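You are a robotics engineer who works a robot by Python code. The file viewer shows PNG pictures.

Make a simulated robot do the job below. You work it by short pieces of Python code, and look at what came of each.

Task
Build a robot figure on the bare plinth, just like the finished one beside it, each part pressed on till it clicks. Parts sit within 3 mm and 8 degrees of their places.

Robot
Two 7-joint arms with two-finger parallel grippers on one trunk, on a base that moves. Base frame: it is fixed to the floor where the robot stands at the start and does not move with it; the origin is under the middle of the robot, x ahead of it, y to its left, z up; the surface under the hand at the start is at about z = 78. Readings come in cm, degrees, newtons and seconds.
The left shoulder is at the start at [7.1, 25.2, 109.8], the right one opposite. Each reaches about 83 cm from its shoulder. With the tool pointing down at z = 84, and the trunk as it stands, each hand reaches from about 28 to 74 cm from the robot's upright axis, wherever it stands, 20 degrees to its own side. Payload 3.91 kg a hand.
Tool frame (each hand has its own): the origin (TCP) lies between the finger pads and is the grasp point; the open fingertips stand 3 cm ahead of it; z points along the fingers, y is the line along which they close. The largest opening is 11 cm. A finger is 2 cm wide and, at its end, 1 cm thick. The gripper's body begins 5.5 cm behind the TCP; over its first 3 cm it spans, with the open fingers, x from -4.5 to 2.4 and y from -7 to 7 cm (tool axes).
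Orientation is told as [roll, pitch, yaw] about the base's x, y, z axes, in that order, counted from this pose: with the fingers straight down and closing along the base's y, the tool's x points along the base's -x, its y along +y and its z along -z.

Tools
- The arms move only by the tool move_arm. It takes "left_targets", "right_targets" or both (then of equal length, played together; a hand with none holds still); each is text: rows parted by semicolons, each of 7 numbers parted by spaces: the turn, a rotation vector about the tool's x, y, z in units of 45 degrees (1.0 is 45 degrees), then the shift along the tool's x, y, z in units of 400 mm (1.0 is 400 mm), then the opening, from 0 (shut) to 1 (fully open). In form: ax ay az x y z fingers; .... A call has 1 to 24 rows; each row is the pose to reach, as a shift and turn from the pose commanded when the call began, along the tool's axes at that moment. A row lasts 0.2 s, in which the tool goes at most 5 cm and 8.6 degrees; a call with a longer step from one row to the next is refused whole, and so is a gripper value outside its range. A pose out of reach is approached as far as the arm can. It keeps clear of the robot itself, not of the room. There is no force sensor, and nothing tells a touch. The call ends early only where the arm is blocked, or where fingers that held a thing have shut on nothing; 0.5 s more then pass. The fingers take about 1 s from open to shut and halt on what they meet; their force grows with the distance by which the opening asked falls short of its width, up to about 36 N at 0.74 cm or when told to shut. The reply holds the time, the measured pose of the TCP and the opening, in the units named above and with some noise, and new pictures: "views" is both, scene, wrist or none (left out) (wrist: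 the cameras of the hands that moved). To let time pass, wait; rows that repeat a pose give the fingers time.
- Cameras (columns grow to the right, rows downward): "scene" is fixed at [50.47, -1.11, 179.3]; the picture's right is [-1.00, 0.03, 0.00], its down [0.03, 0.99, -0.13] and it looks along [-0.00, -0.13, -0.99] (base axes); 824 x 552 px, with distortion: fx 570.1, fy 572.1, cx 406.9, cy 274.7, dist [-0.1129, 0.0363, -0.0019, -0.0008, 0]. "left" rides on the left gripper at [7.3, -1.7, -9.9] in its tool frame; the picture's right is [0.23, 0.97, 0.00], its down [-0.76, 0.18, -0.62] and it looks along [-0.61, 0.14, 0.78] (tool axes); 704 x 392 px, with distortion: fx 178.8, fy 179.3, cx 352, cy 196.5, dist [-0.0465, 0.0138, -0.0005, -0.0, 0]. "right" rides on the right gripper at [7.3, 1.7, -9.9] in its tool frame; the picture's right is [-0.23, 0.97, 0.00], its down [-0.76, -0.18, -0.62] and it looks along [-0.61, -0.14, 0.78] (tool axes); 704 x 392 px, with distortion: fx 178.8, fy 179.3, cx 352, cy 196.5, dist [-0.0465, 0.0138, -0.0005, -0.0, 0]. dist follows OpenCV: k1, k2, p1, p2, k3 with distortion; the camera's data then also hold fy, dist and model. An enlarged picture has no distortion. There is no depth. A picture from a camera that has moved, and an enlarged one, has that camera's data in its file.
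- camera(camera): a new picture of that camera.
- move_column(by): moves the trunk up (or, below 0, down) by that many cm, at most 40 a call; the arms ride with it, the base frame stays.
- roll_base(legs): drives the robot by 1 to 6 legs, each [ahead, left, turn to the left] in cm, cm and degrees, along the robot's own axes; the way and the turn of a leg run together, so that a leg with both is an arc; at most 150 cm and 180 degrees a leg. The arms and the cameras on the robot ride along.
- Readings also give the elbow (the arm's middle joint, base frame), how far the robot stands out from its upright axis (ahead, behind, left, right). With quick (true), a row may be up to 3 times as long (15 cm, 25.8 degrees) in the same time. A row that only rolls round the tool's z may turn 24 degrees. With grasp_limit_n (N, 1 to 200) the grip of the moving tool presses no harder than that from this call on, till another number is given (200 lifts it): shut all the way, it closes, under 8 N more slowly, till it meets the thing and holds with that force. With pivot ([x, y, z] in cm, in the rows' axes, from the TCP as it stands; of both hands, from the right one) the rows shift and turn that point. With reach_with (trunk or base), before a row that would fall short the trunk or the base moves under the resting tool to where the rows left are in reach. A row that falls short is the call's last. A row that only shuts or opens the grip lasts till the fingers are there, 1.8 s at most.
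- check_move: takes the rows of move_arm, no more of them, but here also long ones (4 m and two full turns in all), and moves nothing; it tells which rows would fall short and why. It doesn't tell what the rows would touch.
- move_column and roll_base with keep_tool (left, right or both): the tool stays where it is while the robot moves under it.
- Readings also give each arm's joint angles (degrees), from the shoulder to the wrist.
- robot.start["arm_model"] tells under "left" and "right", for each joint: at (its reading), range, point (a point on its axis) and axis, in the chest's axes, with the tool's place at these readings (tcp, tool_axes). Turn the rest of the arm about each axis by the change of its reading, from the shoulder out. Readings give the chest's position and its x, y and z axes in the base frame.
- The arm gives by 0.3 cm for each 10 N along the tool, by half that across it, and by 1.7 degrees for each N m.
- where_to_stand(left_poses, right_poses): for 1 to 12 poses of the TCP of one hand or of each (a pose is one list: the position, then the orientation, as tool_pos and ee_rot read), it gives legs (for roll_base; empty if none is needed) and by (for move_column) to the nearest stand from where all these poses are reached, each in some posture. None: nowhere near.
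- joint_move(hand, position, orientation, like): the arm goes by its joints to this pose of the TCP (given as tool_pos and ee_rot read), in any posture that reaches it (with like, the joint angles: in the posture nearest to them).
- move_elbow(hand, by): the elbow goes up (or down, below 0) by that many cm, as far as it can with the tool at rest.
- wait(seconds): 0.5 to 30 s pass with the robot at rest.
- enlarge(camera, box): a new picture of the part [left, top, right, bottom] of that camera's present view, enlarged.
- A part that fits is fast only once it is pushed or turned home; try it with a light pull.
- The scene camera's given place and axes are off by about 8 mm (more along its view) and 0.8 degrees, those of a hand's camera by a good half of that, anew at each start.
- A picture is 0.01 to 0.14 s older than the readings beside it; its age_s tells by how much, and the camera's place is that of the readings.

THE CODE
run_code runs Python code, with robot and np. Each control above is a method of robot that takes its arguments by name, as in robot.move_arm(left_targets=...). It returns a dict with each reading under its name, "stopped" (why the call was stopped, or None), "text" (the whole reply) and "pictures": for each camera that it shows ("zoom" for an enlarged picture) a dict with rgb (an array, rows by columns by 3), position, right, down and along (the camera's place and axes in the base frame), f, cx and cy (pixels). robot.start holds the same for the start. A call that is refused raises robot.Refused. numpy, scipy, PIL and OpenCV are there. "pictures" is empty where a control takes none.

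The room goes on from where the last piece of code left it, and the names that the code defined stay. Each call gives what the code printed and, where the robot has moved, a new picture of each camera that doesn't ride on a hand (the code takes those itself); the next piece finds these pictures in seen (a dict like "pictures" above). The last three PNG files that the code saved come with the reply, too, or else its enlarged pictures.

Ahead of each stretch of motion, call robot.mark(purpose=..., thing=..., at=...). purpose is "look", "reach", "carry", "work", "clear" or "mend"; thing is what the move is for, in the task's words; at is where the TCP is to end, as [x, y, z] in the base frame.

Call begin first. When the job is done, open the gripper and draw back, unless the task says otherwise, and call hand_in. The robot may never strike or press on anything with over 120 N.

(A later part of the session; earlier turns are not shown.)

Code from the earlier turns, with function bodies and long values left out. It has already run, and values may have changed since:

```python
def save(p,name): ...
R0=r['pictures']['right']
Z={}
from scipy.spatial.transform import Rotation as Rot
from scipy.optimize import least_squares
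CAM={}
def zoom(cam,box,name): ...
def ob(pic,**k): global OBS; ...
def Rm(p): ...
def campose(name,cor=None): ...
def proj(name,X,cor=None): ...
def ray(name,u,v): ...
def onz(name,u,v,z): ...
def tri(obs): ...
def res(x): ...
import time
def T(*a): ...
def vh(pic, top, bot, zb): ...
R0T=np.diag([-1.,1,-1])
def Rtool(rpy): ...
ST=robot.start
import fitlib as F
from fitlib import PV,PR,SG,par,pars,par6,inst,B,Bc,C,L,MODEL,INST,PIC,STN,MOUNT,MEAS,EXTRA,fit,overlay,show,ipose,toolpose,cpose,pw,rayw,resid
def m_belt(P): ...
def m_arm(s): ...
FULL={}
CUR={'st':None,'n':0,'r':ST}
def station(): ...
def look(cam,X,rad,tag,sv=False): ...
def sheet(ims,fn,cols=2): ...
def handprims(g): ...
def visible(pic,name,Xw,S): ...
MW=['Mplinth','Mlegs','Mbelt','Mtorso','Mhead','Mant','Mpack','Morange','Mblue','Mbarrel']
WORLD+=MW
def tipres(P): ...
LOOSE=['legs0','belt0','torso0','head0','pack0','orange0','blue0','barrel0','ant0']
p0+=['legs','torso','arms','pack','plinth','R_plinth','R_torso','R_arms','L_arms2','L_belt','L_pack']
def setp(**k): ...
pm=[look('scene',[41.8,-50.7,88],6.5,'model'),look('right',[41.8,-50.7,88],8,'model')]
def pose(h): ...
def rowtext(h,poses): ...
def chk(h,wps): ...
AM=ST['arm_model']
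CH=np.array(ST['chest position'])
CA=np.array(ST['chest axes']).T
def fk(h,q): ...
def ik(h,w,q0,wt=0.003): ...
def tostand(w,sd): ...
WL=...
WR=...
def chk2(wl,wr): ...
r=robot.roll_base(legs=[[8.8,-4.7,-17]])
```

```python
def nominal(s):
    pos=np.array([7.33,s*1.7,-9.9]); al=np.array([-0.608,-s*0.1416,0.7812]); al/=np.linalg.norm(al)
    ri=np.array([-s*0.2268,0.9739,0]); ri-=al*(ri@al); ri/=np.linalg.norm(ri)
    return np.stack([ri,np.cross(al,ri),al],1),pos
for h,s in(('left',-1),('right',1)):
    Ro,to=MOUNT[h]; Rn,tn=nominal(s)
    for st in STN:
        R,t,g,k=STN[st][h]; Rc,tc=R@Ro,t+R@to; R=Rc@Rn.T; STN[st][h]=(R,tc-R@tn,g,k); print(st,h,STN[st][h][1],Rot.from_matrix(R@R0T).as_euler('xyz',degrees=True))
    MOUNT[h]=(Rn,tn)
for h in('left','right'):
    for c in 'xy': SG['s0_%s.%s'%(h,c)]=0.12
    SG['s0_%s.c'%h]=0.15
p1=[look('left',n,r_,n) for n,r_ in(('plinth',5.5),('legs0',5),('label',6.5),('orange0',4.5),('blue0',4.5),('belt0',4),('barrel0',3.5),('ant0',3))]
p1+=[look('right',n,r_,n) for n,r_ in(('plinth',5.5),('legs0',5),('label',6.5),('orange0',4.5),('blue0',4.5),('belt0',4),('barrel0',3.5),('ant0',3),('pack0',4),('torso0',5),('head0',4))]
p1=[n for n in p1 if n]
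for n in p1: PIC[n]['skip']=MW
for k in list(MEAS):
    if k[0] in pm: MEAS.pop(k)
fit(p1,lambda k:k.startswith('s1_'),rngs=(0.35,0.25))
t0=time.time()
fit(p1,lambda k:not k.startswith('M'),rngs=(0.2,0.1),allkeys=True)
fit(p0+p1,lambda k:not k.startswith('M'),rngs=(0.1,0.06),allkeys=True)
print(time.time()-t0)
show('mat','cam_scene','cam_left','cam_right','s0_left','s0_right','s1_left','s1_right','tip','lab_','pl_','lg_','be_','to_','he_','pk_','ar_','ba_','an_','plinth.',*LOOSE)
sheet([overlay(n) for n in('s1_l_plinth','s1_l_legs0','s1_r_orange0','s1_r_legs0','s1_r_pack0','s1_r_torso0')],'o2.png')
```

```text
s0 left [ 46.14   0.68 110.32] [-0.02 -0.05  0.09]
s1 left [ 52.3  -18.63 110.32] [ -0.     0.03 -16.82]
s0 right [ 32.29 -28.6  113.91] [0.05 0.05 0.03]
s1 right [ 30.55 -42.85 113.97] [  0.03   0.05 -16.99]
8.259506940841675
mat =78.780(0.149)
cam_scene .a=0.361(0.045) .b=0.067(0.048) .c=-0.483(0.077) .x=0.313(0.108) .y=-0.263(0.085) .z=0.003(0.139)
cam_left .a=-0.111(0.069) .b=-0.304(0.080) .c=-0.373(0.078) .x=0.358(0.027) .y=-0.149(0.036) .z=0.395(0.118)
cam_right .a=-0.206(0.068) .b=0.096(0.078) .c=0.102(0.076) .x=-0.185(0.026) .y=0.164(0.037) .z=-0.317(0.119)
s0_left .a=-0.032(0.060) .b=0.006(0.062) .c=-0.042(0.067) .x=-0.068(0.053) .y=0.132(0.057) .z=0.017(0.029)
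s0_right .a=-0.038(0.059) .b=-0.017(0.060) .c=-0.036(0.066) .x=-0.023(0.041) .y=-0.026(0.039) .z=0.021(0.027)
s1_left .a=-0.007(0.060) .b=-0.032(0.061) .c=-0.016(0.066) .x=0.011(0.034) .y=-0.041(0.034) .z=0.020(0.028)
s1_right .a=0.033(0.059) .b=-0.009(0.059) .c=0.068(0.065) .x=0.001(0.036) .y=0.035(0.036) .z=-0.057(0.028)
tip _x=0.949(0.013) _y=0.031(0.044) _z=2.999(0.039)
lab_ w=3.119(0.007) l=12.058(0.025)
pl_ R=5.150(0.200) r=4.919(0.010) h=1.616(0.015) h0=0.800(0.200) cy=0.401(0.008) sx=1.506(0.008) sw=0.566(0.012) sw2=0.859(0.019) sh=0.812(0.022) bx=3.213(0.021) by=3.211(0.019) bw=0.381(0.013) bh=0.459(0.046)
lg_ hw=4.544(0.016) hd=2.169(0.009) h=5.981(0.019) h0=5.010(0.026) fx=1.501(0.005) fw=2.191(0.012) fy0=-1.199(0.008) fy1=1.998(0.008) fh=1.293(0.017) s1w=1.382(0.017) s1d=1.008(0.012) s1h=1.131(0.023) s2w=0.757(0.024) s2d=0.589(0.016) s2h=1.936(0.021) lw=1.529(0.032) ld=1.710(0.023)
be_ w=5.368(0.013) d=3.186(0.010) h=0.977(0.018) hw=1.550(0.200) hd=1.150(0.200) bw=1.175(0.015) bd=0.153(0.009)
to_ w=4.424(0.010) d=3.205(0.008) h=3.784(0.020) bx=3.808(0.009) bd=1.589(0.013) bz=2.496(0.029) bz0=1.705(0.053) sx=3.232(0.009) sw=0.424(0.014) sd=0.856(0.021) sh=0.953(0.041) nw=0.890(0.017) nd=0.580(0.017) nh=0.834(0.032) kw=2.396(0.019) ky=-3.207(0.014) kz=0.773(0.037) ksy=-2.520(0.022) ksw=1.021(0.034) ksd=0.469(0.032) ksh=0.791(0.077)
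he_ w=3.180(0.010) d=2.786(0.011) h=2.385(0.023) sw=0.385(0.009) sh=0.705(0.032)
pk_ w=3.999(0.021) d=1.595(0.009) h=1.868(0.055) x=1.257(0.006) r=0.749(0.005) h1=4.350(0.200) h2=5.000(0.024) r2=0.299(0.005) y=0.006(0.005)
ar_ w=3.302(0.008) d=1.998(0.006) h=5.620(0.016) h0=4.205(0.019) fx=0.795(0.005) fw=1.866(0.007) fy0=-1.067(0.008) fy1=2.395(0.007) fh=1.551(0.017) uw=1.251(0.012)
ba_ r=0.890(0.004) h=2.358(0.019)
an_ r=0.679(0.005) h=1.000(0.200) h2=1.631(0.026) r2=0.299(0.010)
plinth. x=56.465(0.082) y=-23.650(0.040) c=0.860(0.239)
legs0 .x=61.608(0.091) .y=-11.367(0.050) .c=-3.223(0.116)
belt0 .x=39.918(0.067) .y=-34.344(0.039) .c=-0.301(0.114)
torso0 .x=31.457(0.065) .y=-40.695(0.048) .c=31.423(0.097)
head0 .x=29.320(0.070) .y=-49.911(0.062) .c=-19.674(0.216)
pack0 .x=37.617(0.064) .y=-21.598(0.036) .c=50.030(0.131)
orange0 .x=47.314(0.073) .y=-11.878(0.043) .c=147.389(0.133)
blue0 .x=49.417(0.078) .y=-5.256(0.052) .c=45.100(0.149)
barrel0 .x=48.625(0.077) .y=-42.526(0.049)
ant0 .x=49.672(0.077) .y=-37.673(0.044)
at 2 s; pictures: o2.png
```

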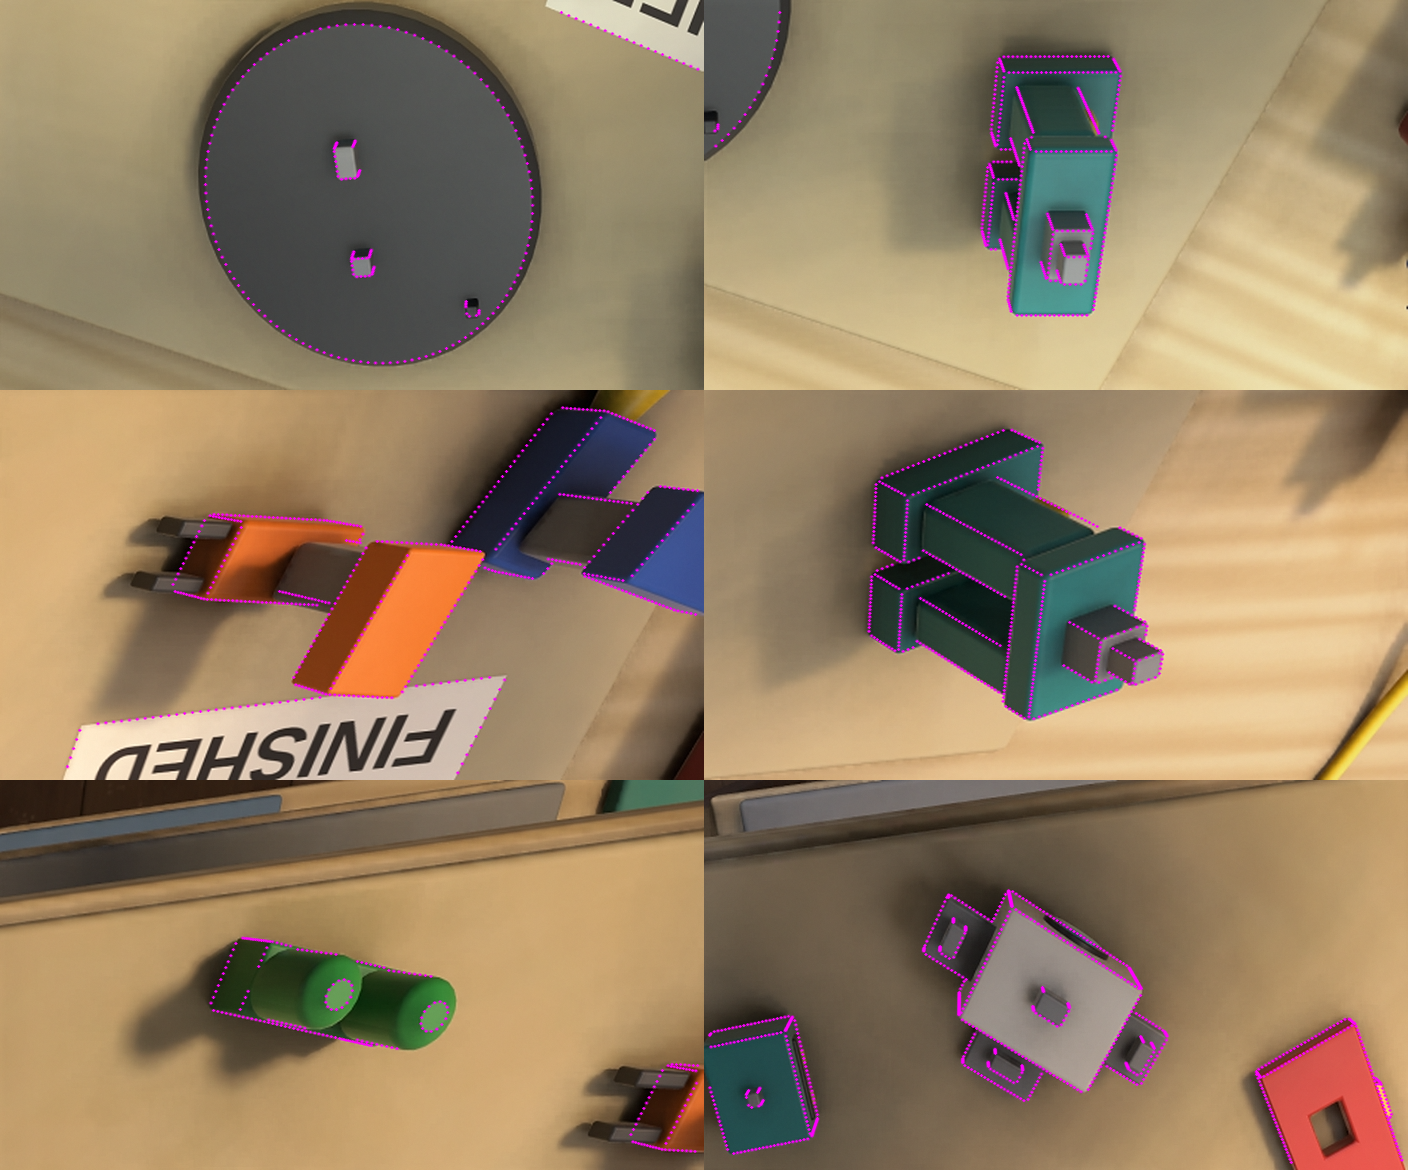

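```python
setp(pk_h=1.35); SG['pk_h']=0.03
CMD={h:[STN['s1'][h][0].copy(),STN['s1'][h][1].copy(),1.0] for h in('left','right')}
def yawof(R): return Rot.from_matrix(R@R0T).as_euler('xyz',degrees=True)[2]
def path(h,wps,v=20,rad=4,wmax=38,nmin=2,gv=9.0,tilt=None):
    # wps: (x,y,z,yaw,gap cm); smooth rows through them
    R0,p0_,g0=CMD[h]; e0=Rot.from_matrix(R0@R0T).as_euler('xyz',degrees=True); y0=e0[2]; y0+=360*round((wps[0][3]-y0)/360)
    W=np.array([[*p0_,y0,g0*11]]+[list(w) for w in wps],float); D=[W[0]]
    for i in range(1,len(W)-1):
        a,b,c=W[i-1],W[i],W[i+1]; la,lb=np.linalg.norm((b-a)[:3]),np.linalg.norm((c-b)[:3]); rr=rad[i-1] if np.ndim(rad) else rad
        A=b+(a-b)*min(.5,rr/max(la,1e-6)); Cc=b+(c-b)*min(.5,rr/max(lb,1e-6))
        D+=[(1-t)**2*A+2*t*(1-t)*b+t*t*Cc for t in np.linspace(0,1,12)]
    D=np.array(D+[W[-1]]); dd=np.diff(D,axis=0)
    dt=np.maximum.reduce([np.linalg.norm(dd[:,:3],axis=1)/v,abs(dd[:,3])/wmax,abs(dd[:,4])/gv])+1e-9; s=np.r_[0,np.cumsum(dt)]
    ta=min(0.6,max(s[-1],0.2)); n=max(nmin,int(np.ceil((s[-1]+ta)/0.2))); T=n*0.2; tt=np.linspace(0,T,400)
    vel=np.clip(np.minimum(tt/(0.8*ta),(T-tt)/(1.2*ta)),0,1); u=np.cumsum(vel); u=u/u[-1]
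    uu=np.interp(np.arange(1,n+1)*0.2,tt,u); uu[-1]=1
    Q=np.stack([np.interp(uu*s[-1],s,D[:,k]) for k in range(5)],1); t1=e0[:2] if tilt is None else np.array(tilt)
    return [(Rtool([*(e0[:2]+(t1-e0[:2])*f),q[3]]),q[:3],min(1,max(0,q[4]/11))) for q,f in zip(Q,uu)]
LOG=[]
def play(left=None,right=None,**kw):
    T={h:list(x) for h,x in(('left',left),('right',right)) if x}; n=max(len(x) for x in T.values())
    for h in T: T[h]+=[T[h][-1]]*(n-len(T[h]))
    for i in range(0,n,24):
        r=robot.move_arm(**{h+'_targets':rowtext(h,T[h][i:i+24]) for h in T},**kw); CUR['r']=r; LOG.append(r)
        for h in T:
            R,p,g=T[h][min(n,i+24)-1]; CMD[h]=[R,np.array(p,float),g]
            print(h,'rows',n,'t',r['time'],'cmd',CMD[h][1],round(yawof(R),2),'read',r[h+'_tool_pos'],r[h+'_ee_rot'],'gap',r[h+'_finger_gap'],'q',r[h+'_joint angles'],'chest',r['chest position'])
        if r['stopped']: print('STOPPED',r['text']); raise RuntimeError(r['stopped'])
    return r
def where(n):
    R,t=ipose(PV,n,CUR['st']); return t,Rot.from_matrix(R).as_euler('xyz',degrees=True)
def at(n,off):
    R,t=ipose(PV,n,CUR['st']); return t+R@np.array(off,float)
ALLP=p0+p1
def update(pics,first=(0.3,0.15),also=()):
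    pics=[n for n in pics if n]; st=CUR['st']
    for n in pics: PIC[n].setdefault('skip',MW)
    fit(pics,lambda k:k.startswith((st+'_',)+tuple(a+'.' for a in also)),rngs=first)
    fit(pics,lambda k:not k.startswith('M'),rngs=(0.1,0.06),allkeys=True)
    ALLP.extend(pics); show(st+'_left',st+'_right','mat'); return pics
t,e=where('legs0')
robot.mark(purpose='reach',thing='legs',at=[t[0],t[1],86.4])
play(left=path('left',[(t[0],t[1],95,e[2],5.5),(t[0],t[1],89.0,e[2],5.0)],tilt=(0,0)))
station()
pp=update([look('left','legs0',5,'legs'),look('left','plinth',5.5,'plinth'),look('left','label',6,'label'),look('right','legs0',5,'legs'),look('scene','plinth',6,'plinth')])
show('cam_left','legs0','plinth.')
sheet([overlay(n) for n in pp],'o2.png')
```

```text
left rows 10 t 4.1 cmd [ 61.61 -11.37  89.  ] -3.22 read [61.74, -11.5, 88.97] [0.0, 0.1, -3.1] gap 4.98 q [129.7, 25.1, -106.1, 93.5, -81.7, 77.7, -100.0] chest [13.0, -7.47, 110.83]
s2 left tcp by cam [ 61.67 -11.37  88.83] rpy [ 0.03  0.11 -3.07] read [61.74, -11.5, 88.97] [0.0, 0.1, -3.1] 4.98
s2 right tcp by cam [ 30.51 -42.82 114.01] rpy [  0.01   0.02 -17.  ] read [30.63, -42.67, 113.92] [0.0, -0.1, -16.9] 11.01
s2_left .a=-0.027(0.057) .b=-0.006(0.072) .c=-0.020(0.054) .x=0.007(0.031) .y=-0.029(0.030) .z=0.012(0.030)
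s2_right .a=0.009(0.058) .b=0.032(0.059) .c=0.035(0.062) .x=-0.010(0.037) .y=0.009(0.037) .z=-0.004(0.037)
mat =78.749(0.127)
cam_left .a=-0.111(0.065) .b=-0.282(0.067) .c=-0.396(0.068) .x=0.354(0.024) .y=-0.146(0.036) .z=0.373(0.114)
legs0 .x=61.610(0.072) .y=-11.317(0.033) .c=-3.171(0.099)
plinth. x=56.475(0.069) y=-23.618(0.029) c=0.941(0.204)
at 4 s; pictures: scene, o2.png
```

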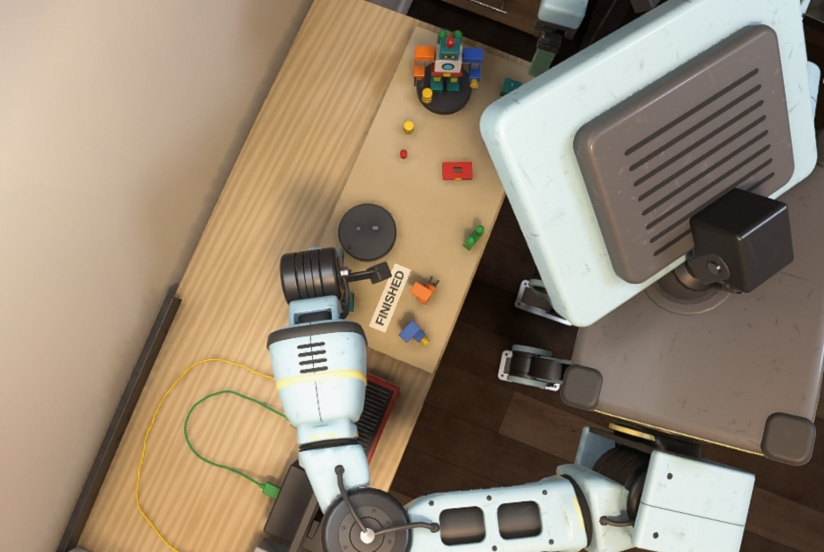

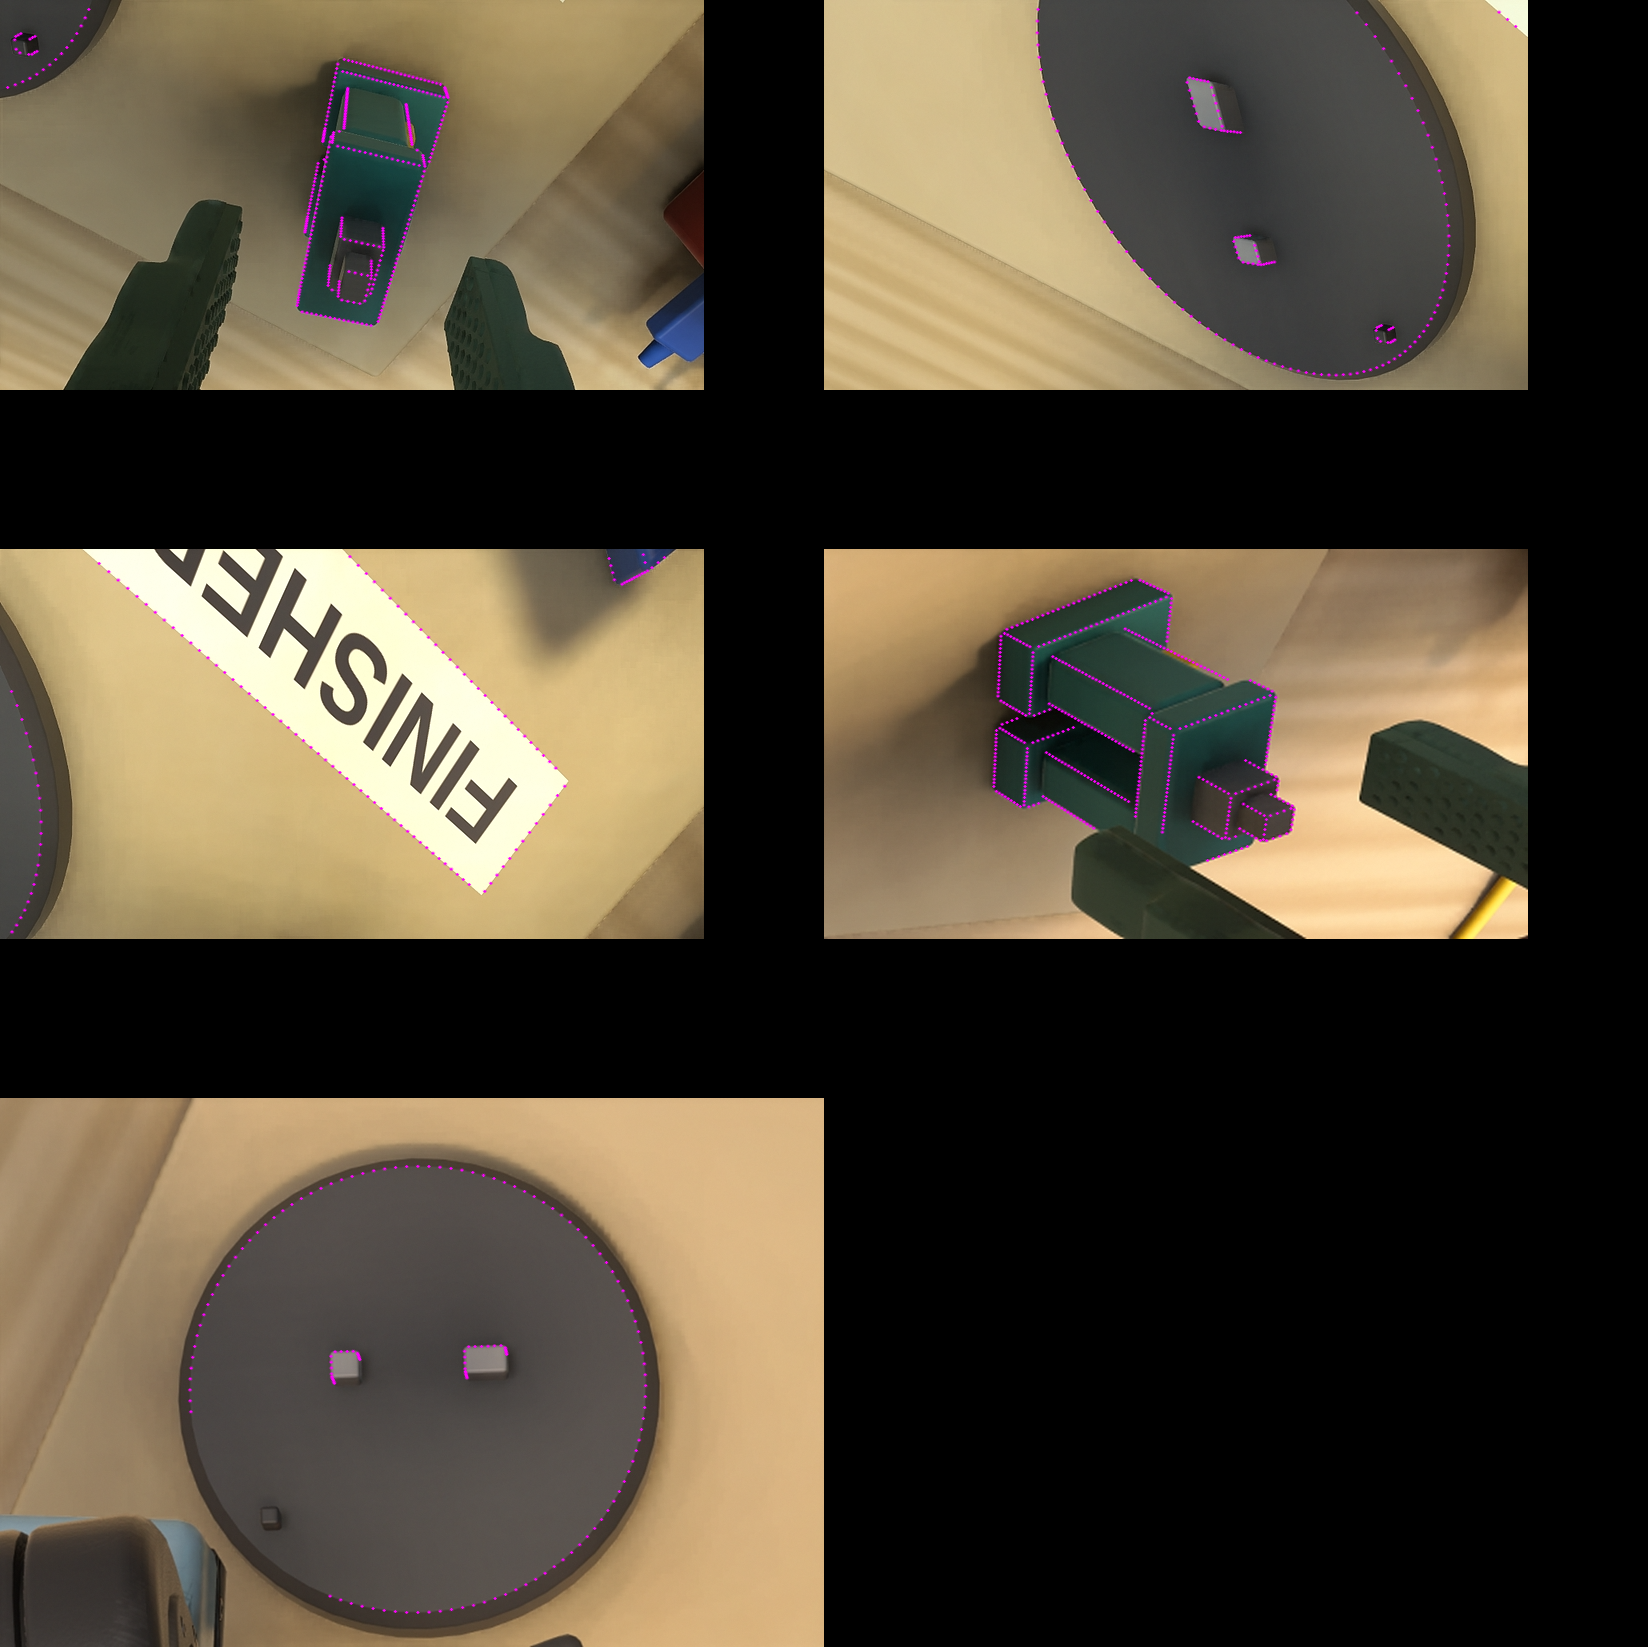

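```python
def tool(h):
    R,t=toolpose(PV,CUR['st'],h); return t,Rot.from_matrix(R@R0T).as_euler('xyz',degrees=True)
def wrap(a): return (np.array(a)+180)%360-180
def err(h):
    t,e=tool(h); return t-CMD[h][1],wrap(e-Rot.from_matrix(CMD[h][0]@R0T).as_euler('xyz',degrees=True))
def grasp(h,P,yaw,gap,v=8,**kw):
    dt,de=err(h); P=np.array(P)-dt; e0=Rot.from_matrix(CMD[h][0]@R0T).as_euler('xyz',degrees=True)
    rows=path(h,[(*P,yaw-de[2],gap)],v=v,tilt=-de[:2])
    rows.append((rows[-1][0],rows[-1][1],0.0))
    return play(**{h:rows},**kw)
def reparent(old,new,parent,sxy=0.15,sz=0.05,syaw=1.5,stilt=0.5):
    R,t=ipose(PV,old,CUR['st'])
    if parent in('left','right'): Rp,tp=toolpose(PV,CUR['st'],parent); Rp=Rp@R0T
    elif parent is None: Rp,tp=np.eye(3),np.array([0,0,PV['mat']])
    else: Rp,tp=ipose(PV,parent,CUR['st'])
    Rl=Rp.T@R; tl=Rp.T@(t-tp); yaw=np.degrees(np.arctan2(Rl[1,0],Rl[0,0])); ab=Rot.from_matrix(Rl@F.rv([0,0,-np.radians(yaw)])).as_rotvec(degrees=True)
    inst(new,INST[old]['model'],*tl,yaw,parent,sxy=sxy,sz=sz,syaw=syaw,stilt=stilt); PV[new+'.a']=PR[new+'.a']=ab[0]; PV[new+'.b']=PR[new+'.b']=ab[1]
    WORLD[WORLD.index(old)]=new
t,e=where('legs0')
grasp('left',at('legs0',[0,0,4.55+3]),e[2],3.4)
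station(); reparent('legs0','legsG','left')
pp=update([look('left','legsG',5,'legs'),look('left','plinth',5.5,'plinth'),look('left','label',6,'label'),look('right','legsG',5,'legs')],also=['legsG'])
show('legsG'); print(where('legsG'),where('legs0'),err('left'))
sheet([overlay(n) for n in pp],'o2.png')
```

```text
left rows 5 t 5.7 cmd [ 61.54 -11.29  86.46] -3.31 read [61.58, -11.38, 86.53] [0.0, 0.1, -3.1] gap 2.09 q [127.3, 25.0, -107.1, 93.3, -84.0, 75.7, -99.7] chest [13.0, -7.47, 110.83]
s3 left tcp by cam [ 61.63 -11.37  86.56] rpy [-0.07  0.09 -3.14] read [61.58, -11.38, 86.53] [0.0, 0.1, -3.1] 2.09
s3 right tcp by cam [ 30.5  -42.83 114.01] rpy [  0.01   0.02 -17.  ] read [30.63, -42.67, 113.92] [0.0, -0.1, -16.9] 11.01
s3_left .a=0.069(0.062) .b=-0.052(0.072) .c=0.001(0.052) .x=0.001(0.025) .y=0.017(0.025) .z=-0.115(0.026)
s3_right .a=0.026(0.060) .b=0.018(0.062) .c=0.020(0.063) .x=-0.002(0.037) .y=0.008(0.037) .z=-0.001(0.037)
mat =78.678(0.064)
legsG .x=0.050(0.038) .y=0.024(0.019) .z=-7.764(0.046) .c=0.072(0.213) .a=0.242(0.110) .b=-0.058(0.193)
(array([ 61.67, -11.33,  78.68]), array([ 0.25, -0.02, -3.07])) (array([ 61.65, -11.34,  78.68]), array([ 0.  ,  0.  , -3.17])) (array([ 0.09, -0.06, -0.02]), array([0.01, 0.14, 0.16]))
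at 6 s; pictures: scene, o2.png
```

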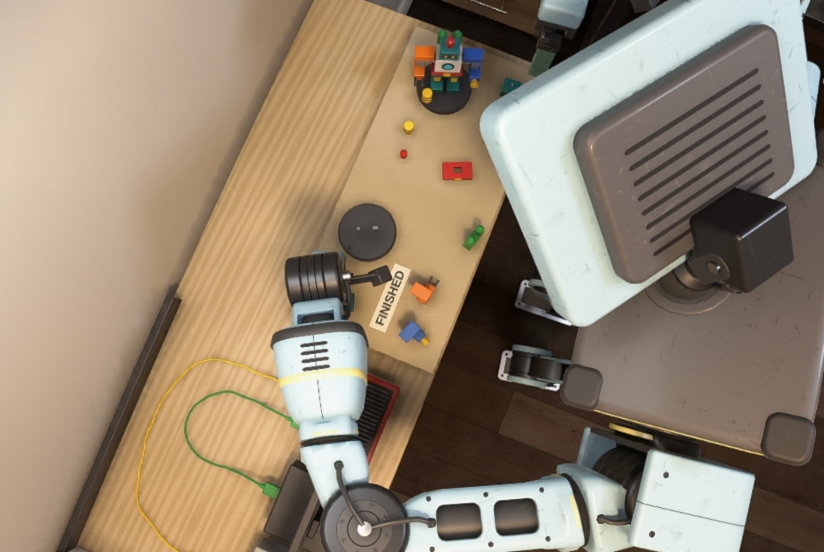

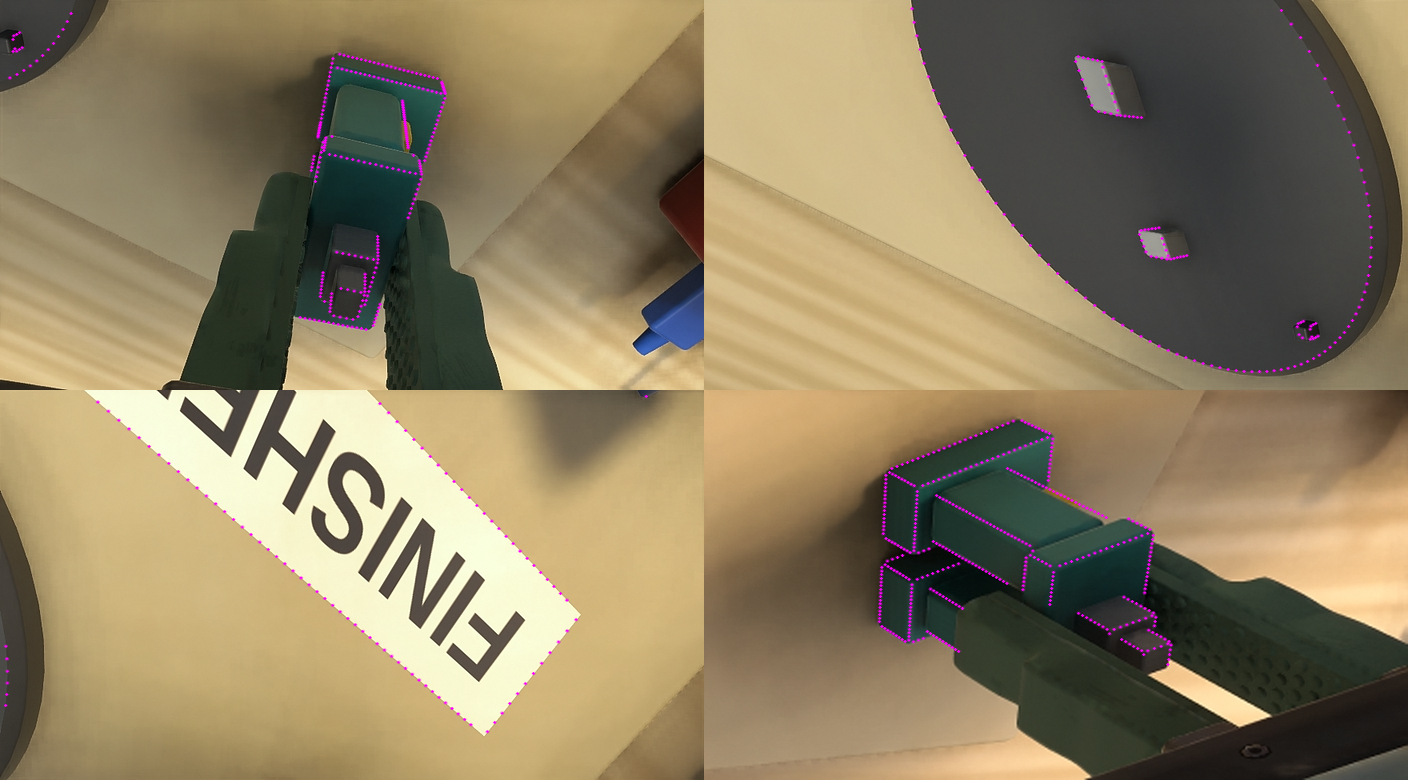

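```python
for k in SG:
    if k[0]=='s' and k[1].isdigit() and k[-1] in 'xyz' and SG[k]<0.06: SG[k]=0.06
_station=station
def station():
    st=_station()
    for h in('left','right'):
        for c in 'xyz': SG['%s_%s.%s'%(st,h,c)]=0.06
    return st
def goal(h,held,base,off,dyaw=0,level=True):
    # commanded pose that puts the held part at offset off in the frame of base
    Rb,tb=ipose(PV,base,CUR['st']); Rg=Rb@F.rv([0,0,np.radians(dyaw)]); tg=tb+Rb@np.array(off,float)
    Rh,th=ipose(PV,held,CUR['st']); Rt,tt=toolpose(PV,CUR['st'],h)
    dR=Rg@Rh.T
    if not level: dR=F.rv([0,0,Rot.from_matrix(dR).as_rotvec()[2]])
    tnew=tg+dR@(tt-th); Rc=dR@CMD[h][0]
    return tnew-(tt-CMD[h][1]),Rot.from_matrix(Rc@R0T).as_euler('xyz',degrees=True)
def rel(n,base):
    Rb,tb=ipose(PV,base,CUR['st']); R,t=ipose(PV,n,CUR['st']); return np.round(Rb.T@(t-tb),3).tolist(),Rot.from_matrix(Rb.T@R).as_euler('xyz',degrees=True)
P,e=goal('left','legsG','plinth',[0,0,PV['pl_h']+1.25]); c=CMD['left'][1]; print(P,e)
robot.mark(purpose='carry',thing='legs',at=[P[0],P[1],P[2]-1.25])
play(left=path('left',[(c[0],c[1],P[2]+2,yawof(CMD['left'][0]),0),(P[0],P[1],P[2]+2,e[2],0),(*P,e[2],0)],v=14,rad=[2.4,1.5],tilt=e[:2]))
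station(); reparent('legsG','legsH','left',sxy=0.04,sz=0.03,syaw=.2,stilt=.2)
pp=update([look('left','legsH',5,'legs'),look('left','plinth',5.5,'plinth'),look('left',at('plinth',[0,0,2.5]),3,'studs'),look('left','label',6,'label'),look('right','legsH',5,'legs')],also=['legsH'])
show('legsH'); print(rel('legsH','plinth'),err('left'))
sheet([overlay(n) for n in pp],'o2.png')
```

```text
[ 56.39 -23.57  89.33] [-0.25 -0.08  0.71]
left rows 10 t 8.0 cmd [ 56.39 -23.57  89.33] 0.71 read [56.5, -23.56, 89.53] [-0.4, -0.1, 0.7] gap 2.09 q [128.5, 5.6, -103.8, 81.5, -79.6, 78.1, -88.6] chest [13.0, -7.46, 110.88]
s4 left tcp by cam [ 56.47 -23.63  89.56] rpy [-0.63 -0.03  0.59] read [56.5, -23.56, 89.53] [-0.4, -0.1, 0.7] 2.09
s4 right tcp by cam [ 30.51 -42.82 114.01] rpy [ -0.     0.02 -17.01] read [30.63, -42.66, 113.92] [0.0, -0.1, -16.9] 11.01
s4_left .a=0.044(0.058) .b=-0.039(0.062) .c=0.008(0.045) .x=0.004(0.028) .y=-0.034(0.028) .z=-0.143(0.030)
s4_right .a=0.003(0.061) .b=-0.004(0.063) .c=0.031(0.070) .x=-0.004(0.050) .y=0.034(0.046) .z=0.009(0.052)
mat =78.662(0.045)
legsH .x=0.042(0.024) .y=0.019(0.016) .z=-7.750(0.026) .c=-0.008(0.138) .a=0.286(0.076) .b=-0.190(0.128)
([-0.026, -0.086, 3.001], array([-0.3 , -0.26, -0.34])) (array([ 0.08, -0.1 ,  0.09]), array([-0.33,  0.02, -0.11]))
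at 8 s; pictures: scene, o2.png
```

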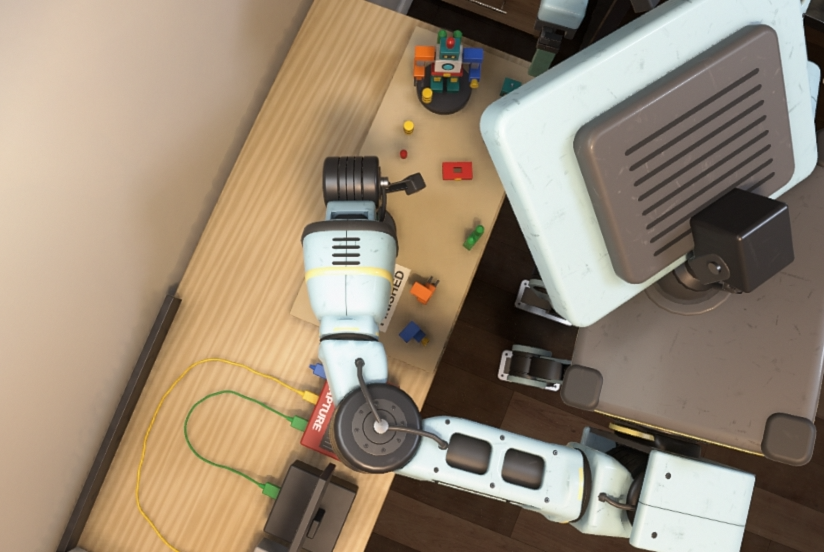

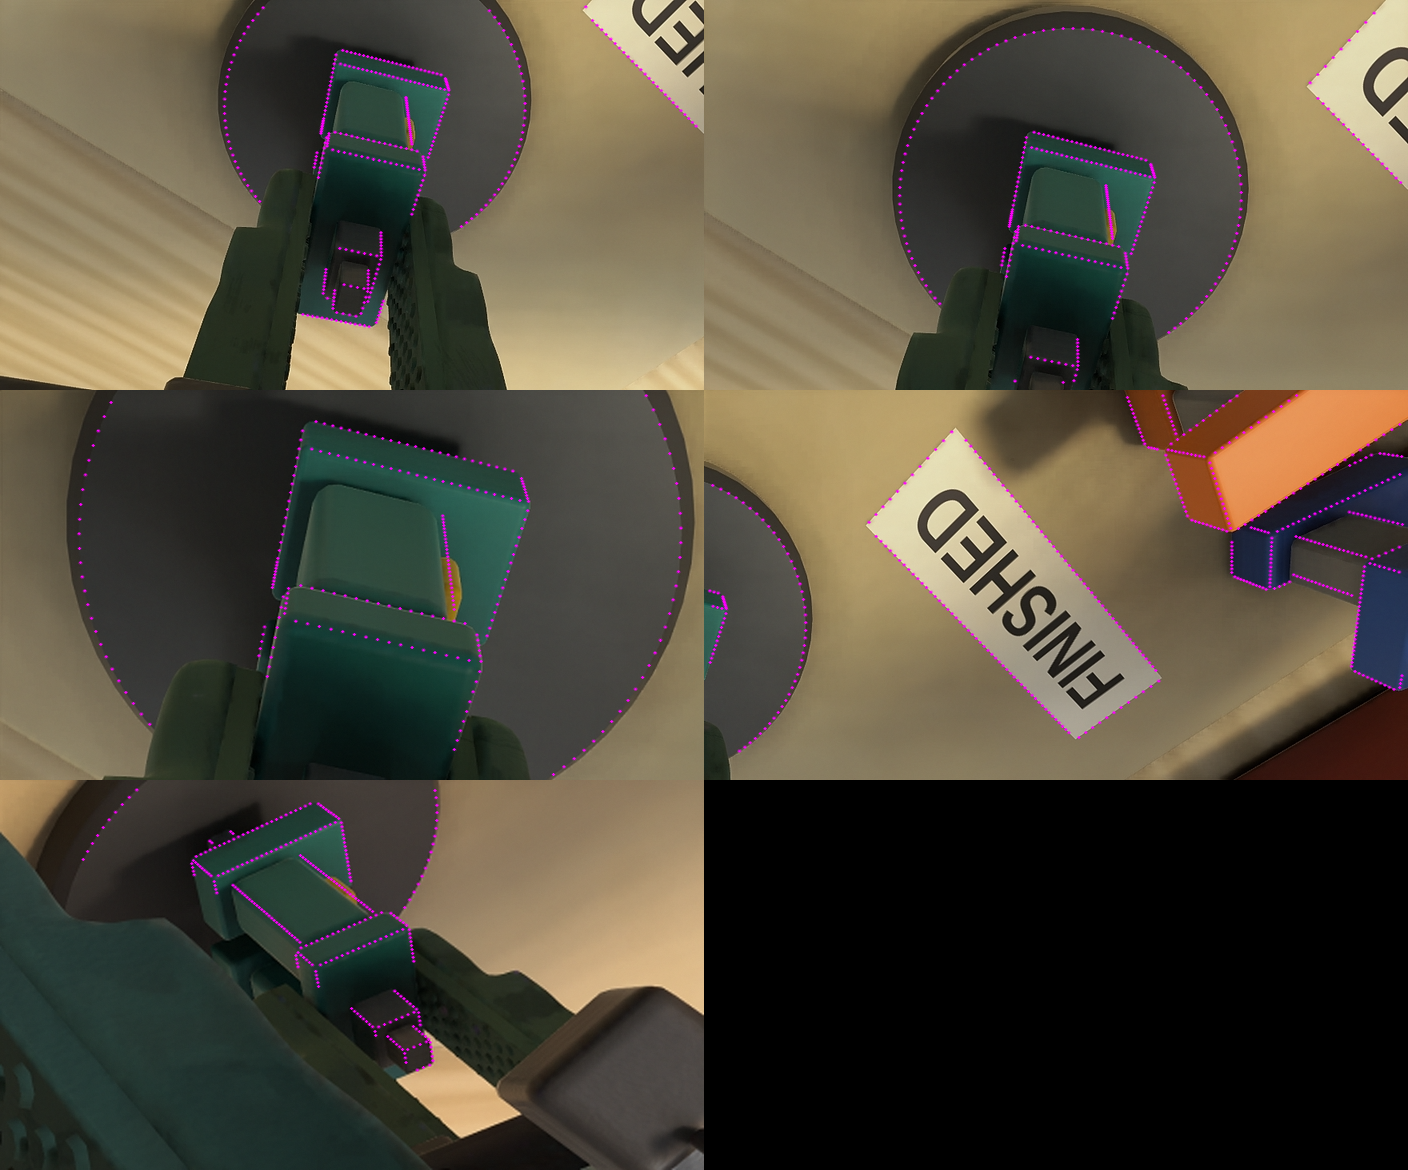

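```python
def lower(h,held,base,off,z1,z2,dyaw=0,v=2.5,level=True):
    P,e=goal(h,held,base,off,dyaw,level)
    return play(**{h:path(h,[(P[0],P[1],P[2]+z1,e[2],0),(P[0],P[1],P[2]+z2,e[2],0)],v=v,rad=0.1,tilt=e[:2])})
lower('left','legsH','plinth',[0,0,PV['pl_h']],1.15,0.35)
station(); reparent('legsH','legsI','left',sxy=0.04,sz=0.05,syaw=.3,stilt=.3)
pp=update([look('left','legsI',5,'legs'),look('left','plinth',5.5,'plinth'),look('left','label',6,'label'),look('right','legsI',5,'legs')],also=['legsI'])
show('legsI'); print(rel('legsI','plinth'),err('left'),PV['pl_h'])
sheet([overlay(n) for n in pp],'o2.png')
```

```text
left rows 5 t 9.3 cmd [ 56.45 -23.52  88.3 ] 1.05 read [56.53, -23.52, 88.28] [0.0, -0.1, 1.0] gap 2.09 q [127.6, 5.3, -104.6, 81.2, -80.3, 77.6, -88.1] chest [12.99, -7.47, 110.88]
s5 left tcp by cam [ 56.49 -23.45  88.24] rpy [-0.07 -0.05  1.17] read [56.53, -23.52, 88.28] [0.0, -0.1, 1.0] 2.09
s5 right tcp by cam [ 30.5  -42.83 114.01] rpy [  0.01   0.02 -17.  ] read [30.63, -42.67, 113.92] [0.0, -0.1, -16.9] 11.01
s5_left .a=0.001(0.058) .b=-0.018(0.062) .c=-0.047(0.043) .x=-0.017(0.026) .y=-0.172(0.026) .z=0.020(0.030)
s5_right .a=-0.000(0.061) .b=-0.006(0.063) .c=0.027(0.069) .x=0.003(0.050) .y=0.035(0.046) .z=-0.008(0.053)
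mat =78.658(0.040)
legsI .x=0.034(0.023) .y=0.012(0.016) .z=-7.741(0.031) .c=0.022(0.182) .a=0.266(0.087) .b=-0.271(0.164)
([-0.03, -0.009, 1.865], array([ 0.19, -0.34,  0.19])) (array([ 0.02, -0.11, -0.03]), array([-0.12, -0.24,  0.08])) 1.619341766217822
at 9 s; pictures: scene, o2.png
```

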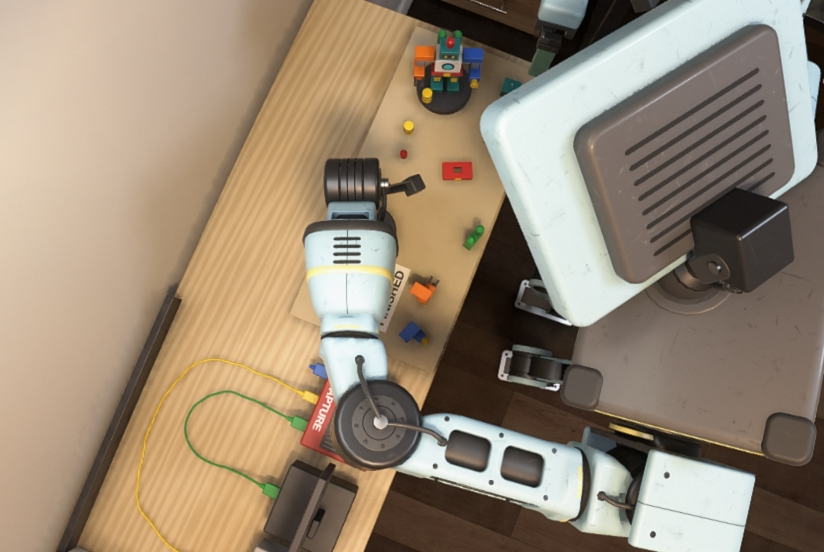

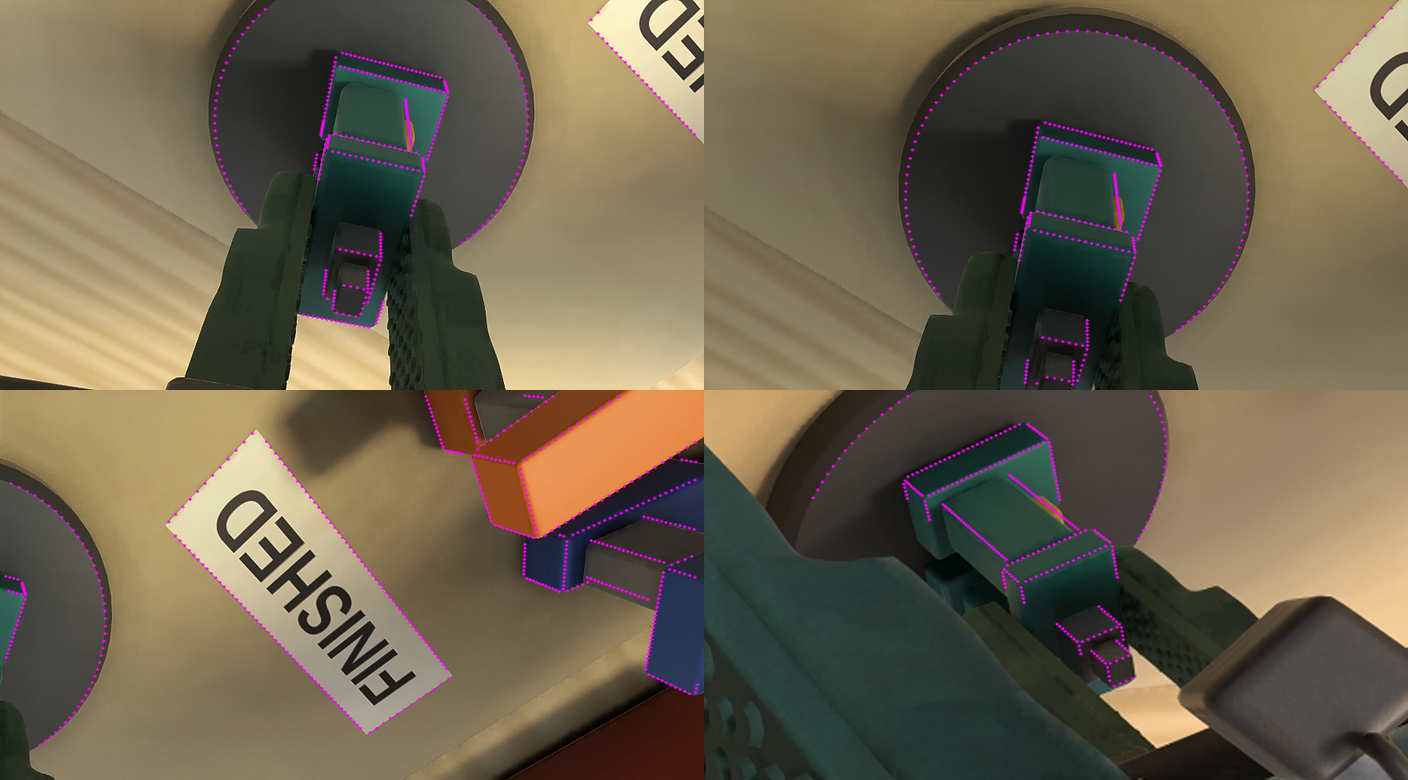

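```python
def dz(h,d,n=3,hold=0,**kw):
    R,p,g=CMD[h]; f=[(1-np.cos(np.pi*(i+1)/n))/2 for i in range(n)]+[1]*hold
    return play(**{h:[(R,p+[0,0,d*x],g) for x in f]},**kw)
robot.mark(purpose='work',thing='legs: press home on the plinth',at=list(CMD['left'][1]-[0,0,0.25]))
zseat=CMD['left'][1][2]-0.25
dz('left',-1.15,4)
station(); reparent('legsI','legsJ','left',sxy=0.04,sz=0.15,syaw=.3,stilt=.3)
pp=update([look('left','legsJ',5,'legs'),look('left','plinth',5.5,'plinth'),look('left','label',6,'label'),look('right','legsJ',5,'legs')],also=['legsJ'])
show('legsJ'); print(rel('legsJ','plinth'),err('left'),PV['pl_h'])
sheet([overlay(n) for n in pp],'o2.png')
```

```text
left rows 4 t 10.3 cmd [ 56.45 -23.52  87.15] 1.05 read [56.54, -23.59, 88.19] [-0.1, 0.0, 1.1] gap 2.09 q [127.1, 5.3, -104.5, 80.9, -80.5, 77.4, -88.4] chest [13.07, -7.34, 110.84]
s6 left tcp by cam [ 56.44 -23.55  88.05] rpy [-0.3   0.12  1.13] read [56.54, -23.59, 88.19] [-0.1, 0.0, 1.1] 2.09
s6 right tcp by cam [ 30.36 -42.72 113.83] rpy [  0.03   0.02 -16.98] read [30.6, -42.53, 113.97] [0.0, -0.2, -16.9] 11.01
s6_left .a=0.033(0.057) .b=-0.051(0.061) .c=-0.011(0.041) .x=0.042(0.024) .y=-0.041(0.024) .z=0.007(0.028)
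s6_right .a=0.006(0.061) .b=-0.090(0.062) .c=-0.023(0.069) .x=0.057(0.049) .y=0.011(0.045) .z=0.039(0.052)
mat =78.657(0.038)
legsJ .x=0.035(0.021) .y=0.014(0.015) .z=-7.738(0.036) .c=0.080(0.183) .a=0.287(0.087) .b=-0.327(0.166)
([-0.023, -0.004, 1.657], array([ 0.01, -0.25,  0.25])) (array([ 0.03, -0.07,  0.91]), array([-0.32, -0.1 ,  0.07])) 1.6196072809330548
at 10 s; pictures: scene, o2.png
```

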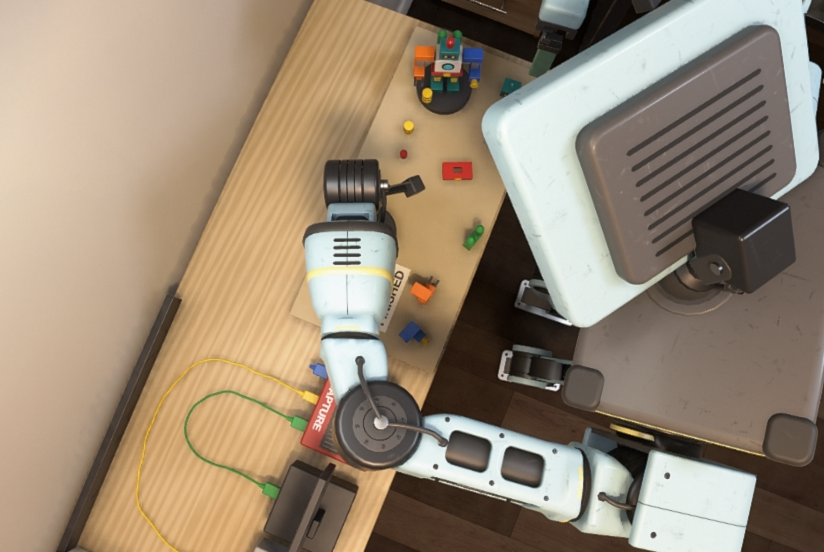

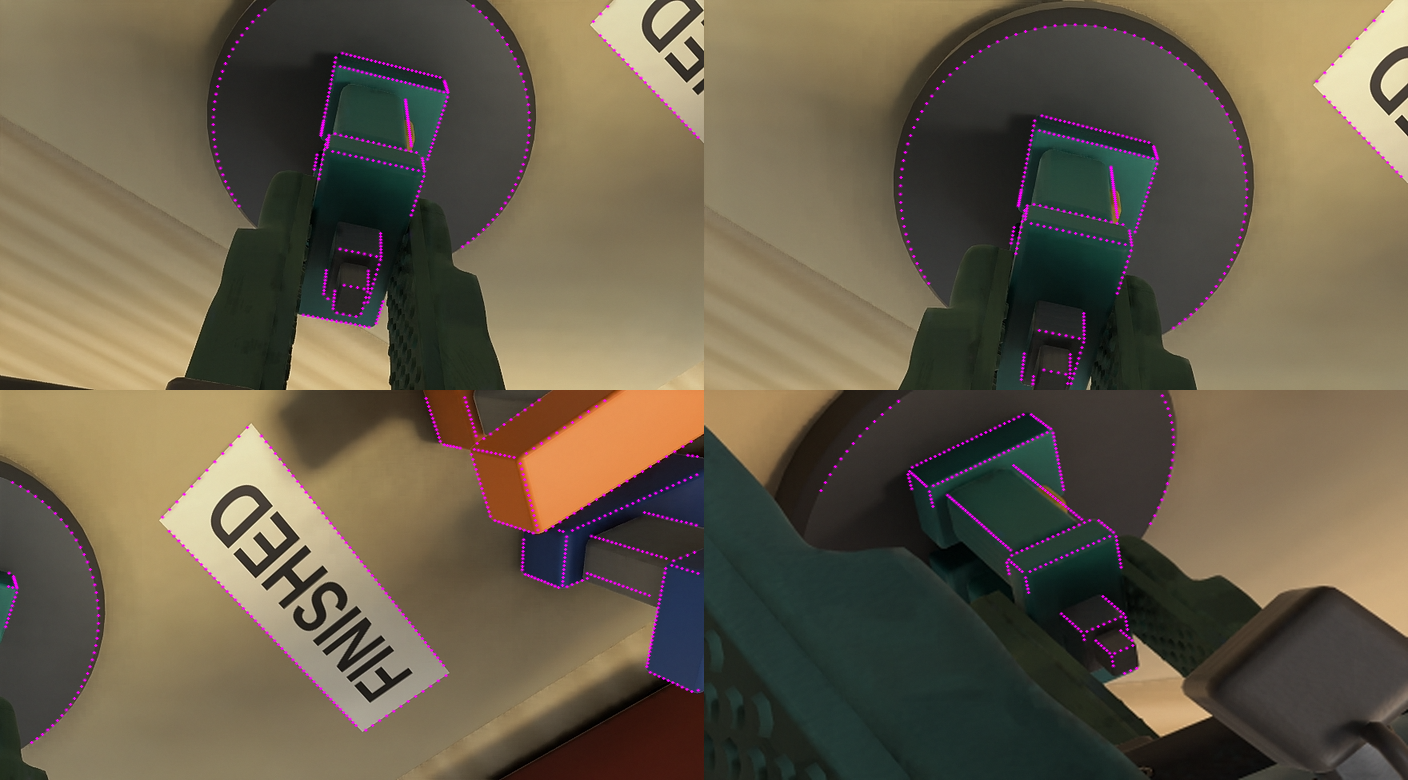

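```python
robot.mark(purpose='work',thing='legs: check with a light pull',at=list(CMD['left'][1]+[0,0,0.91]))
dz('left',0.91+0.22,3)
station(); reparent('legsJ','legsK','left',sxy=0.03,sz=0.03,syaw=.2,stilt=.2); reparent('plinth','plinthT',None,sxy=0.05,sz=0.2,syaw=.2,stilt=.3)
pp=update([look('left','legsK',5,'legs'),look('left','plinth',5.5,'plinth'),look('left','label',6,'label'),look('left','barrel0',5,'barrel'),look('right','legsK',5,'legs'),look('right','label',6,'label')],also=['legsK','plinthT'])
WORLD[WORLD.index('plinthT')]='plinth'
show('legsK','plinthT'); print(rel('legsK','plinthT'),rel('legsK','plinth'),err('left'),PV['pl_h'])
```

```text
left rows 3 t 11.2 cmd [ 56.45 -23.52  88.28] 1.05 read [56.46, -23.5, 88.27] [0.0, -0.1, 1.0] gap 2.09 q [127.4, 5.3, -104.5, 81.2, -80.5, 77.6, -88.0] chest [13.24, -7.58, 110.72]
s7 left tcp by cam [ 56.42 -23.58  88.2 ] rpy [-0.08 -0.02  1.14] read [56.46, -23.5, 88.27] [0.0, -0.1, 1.0] 2.09
s7 right tcp by cam [ 30.6  -42.65 114.02] rpy [ -0.     0.02 -16.94] read [30.51, -42.66, 114.06] [0.0, -0.1, -16.9] 11.01
out of view left barrel
s7_left .a=-0.018(0.058) .b=-0.049(0.061) .c=-0.030(0.047) .x=0.054(0.023) .y=-0.005(0.022) .z=-0.041(0.028)
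s7_right .a=-0.050(0.052) .b=0.040(0.054) .c=-0.038(0.053) .x=-0.025(0.042) .y=-0.065(0.040) .z=-0.028(0.045)
mat =78.666(0.034)
legsK .x=0.034(0.017) .y=0.012(0.013) .z=-7.732(0.023) .c=0.098(0.149) .a=0.271(0.078) .b=-0.328(0.135)
plinthT .x=56.545(0.026) .y=-23.580(0.025) .z=0.103(0.035) .c=0.951(0.200) .a=0.097(0.231) .b=-0.163(0.244)
([-0.024, -0.003, 1.659], array([ 0.07, -0.24,  0.26])) ([-0.011, 0.025, 1.761], array([ 0.17, -0.4 ,  0.27])) (array([ 0.02, -0.07, -0.12]), array([-0.15, -0.25,  0.06])) 1.6195165105682494
at 11 s; pictures: scene, 143_zoom.png, 144_zoom.png, 145_zoom.png
```

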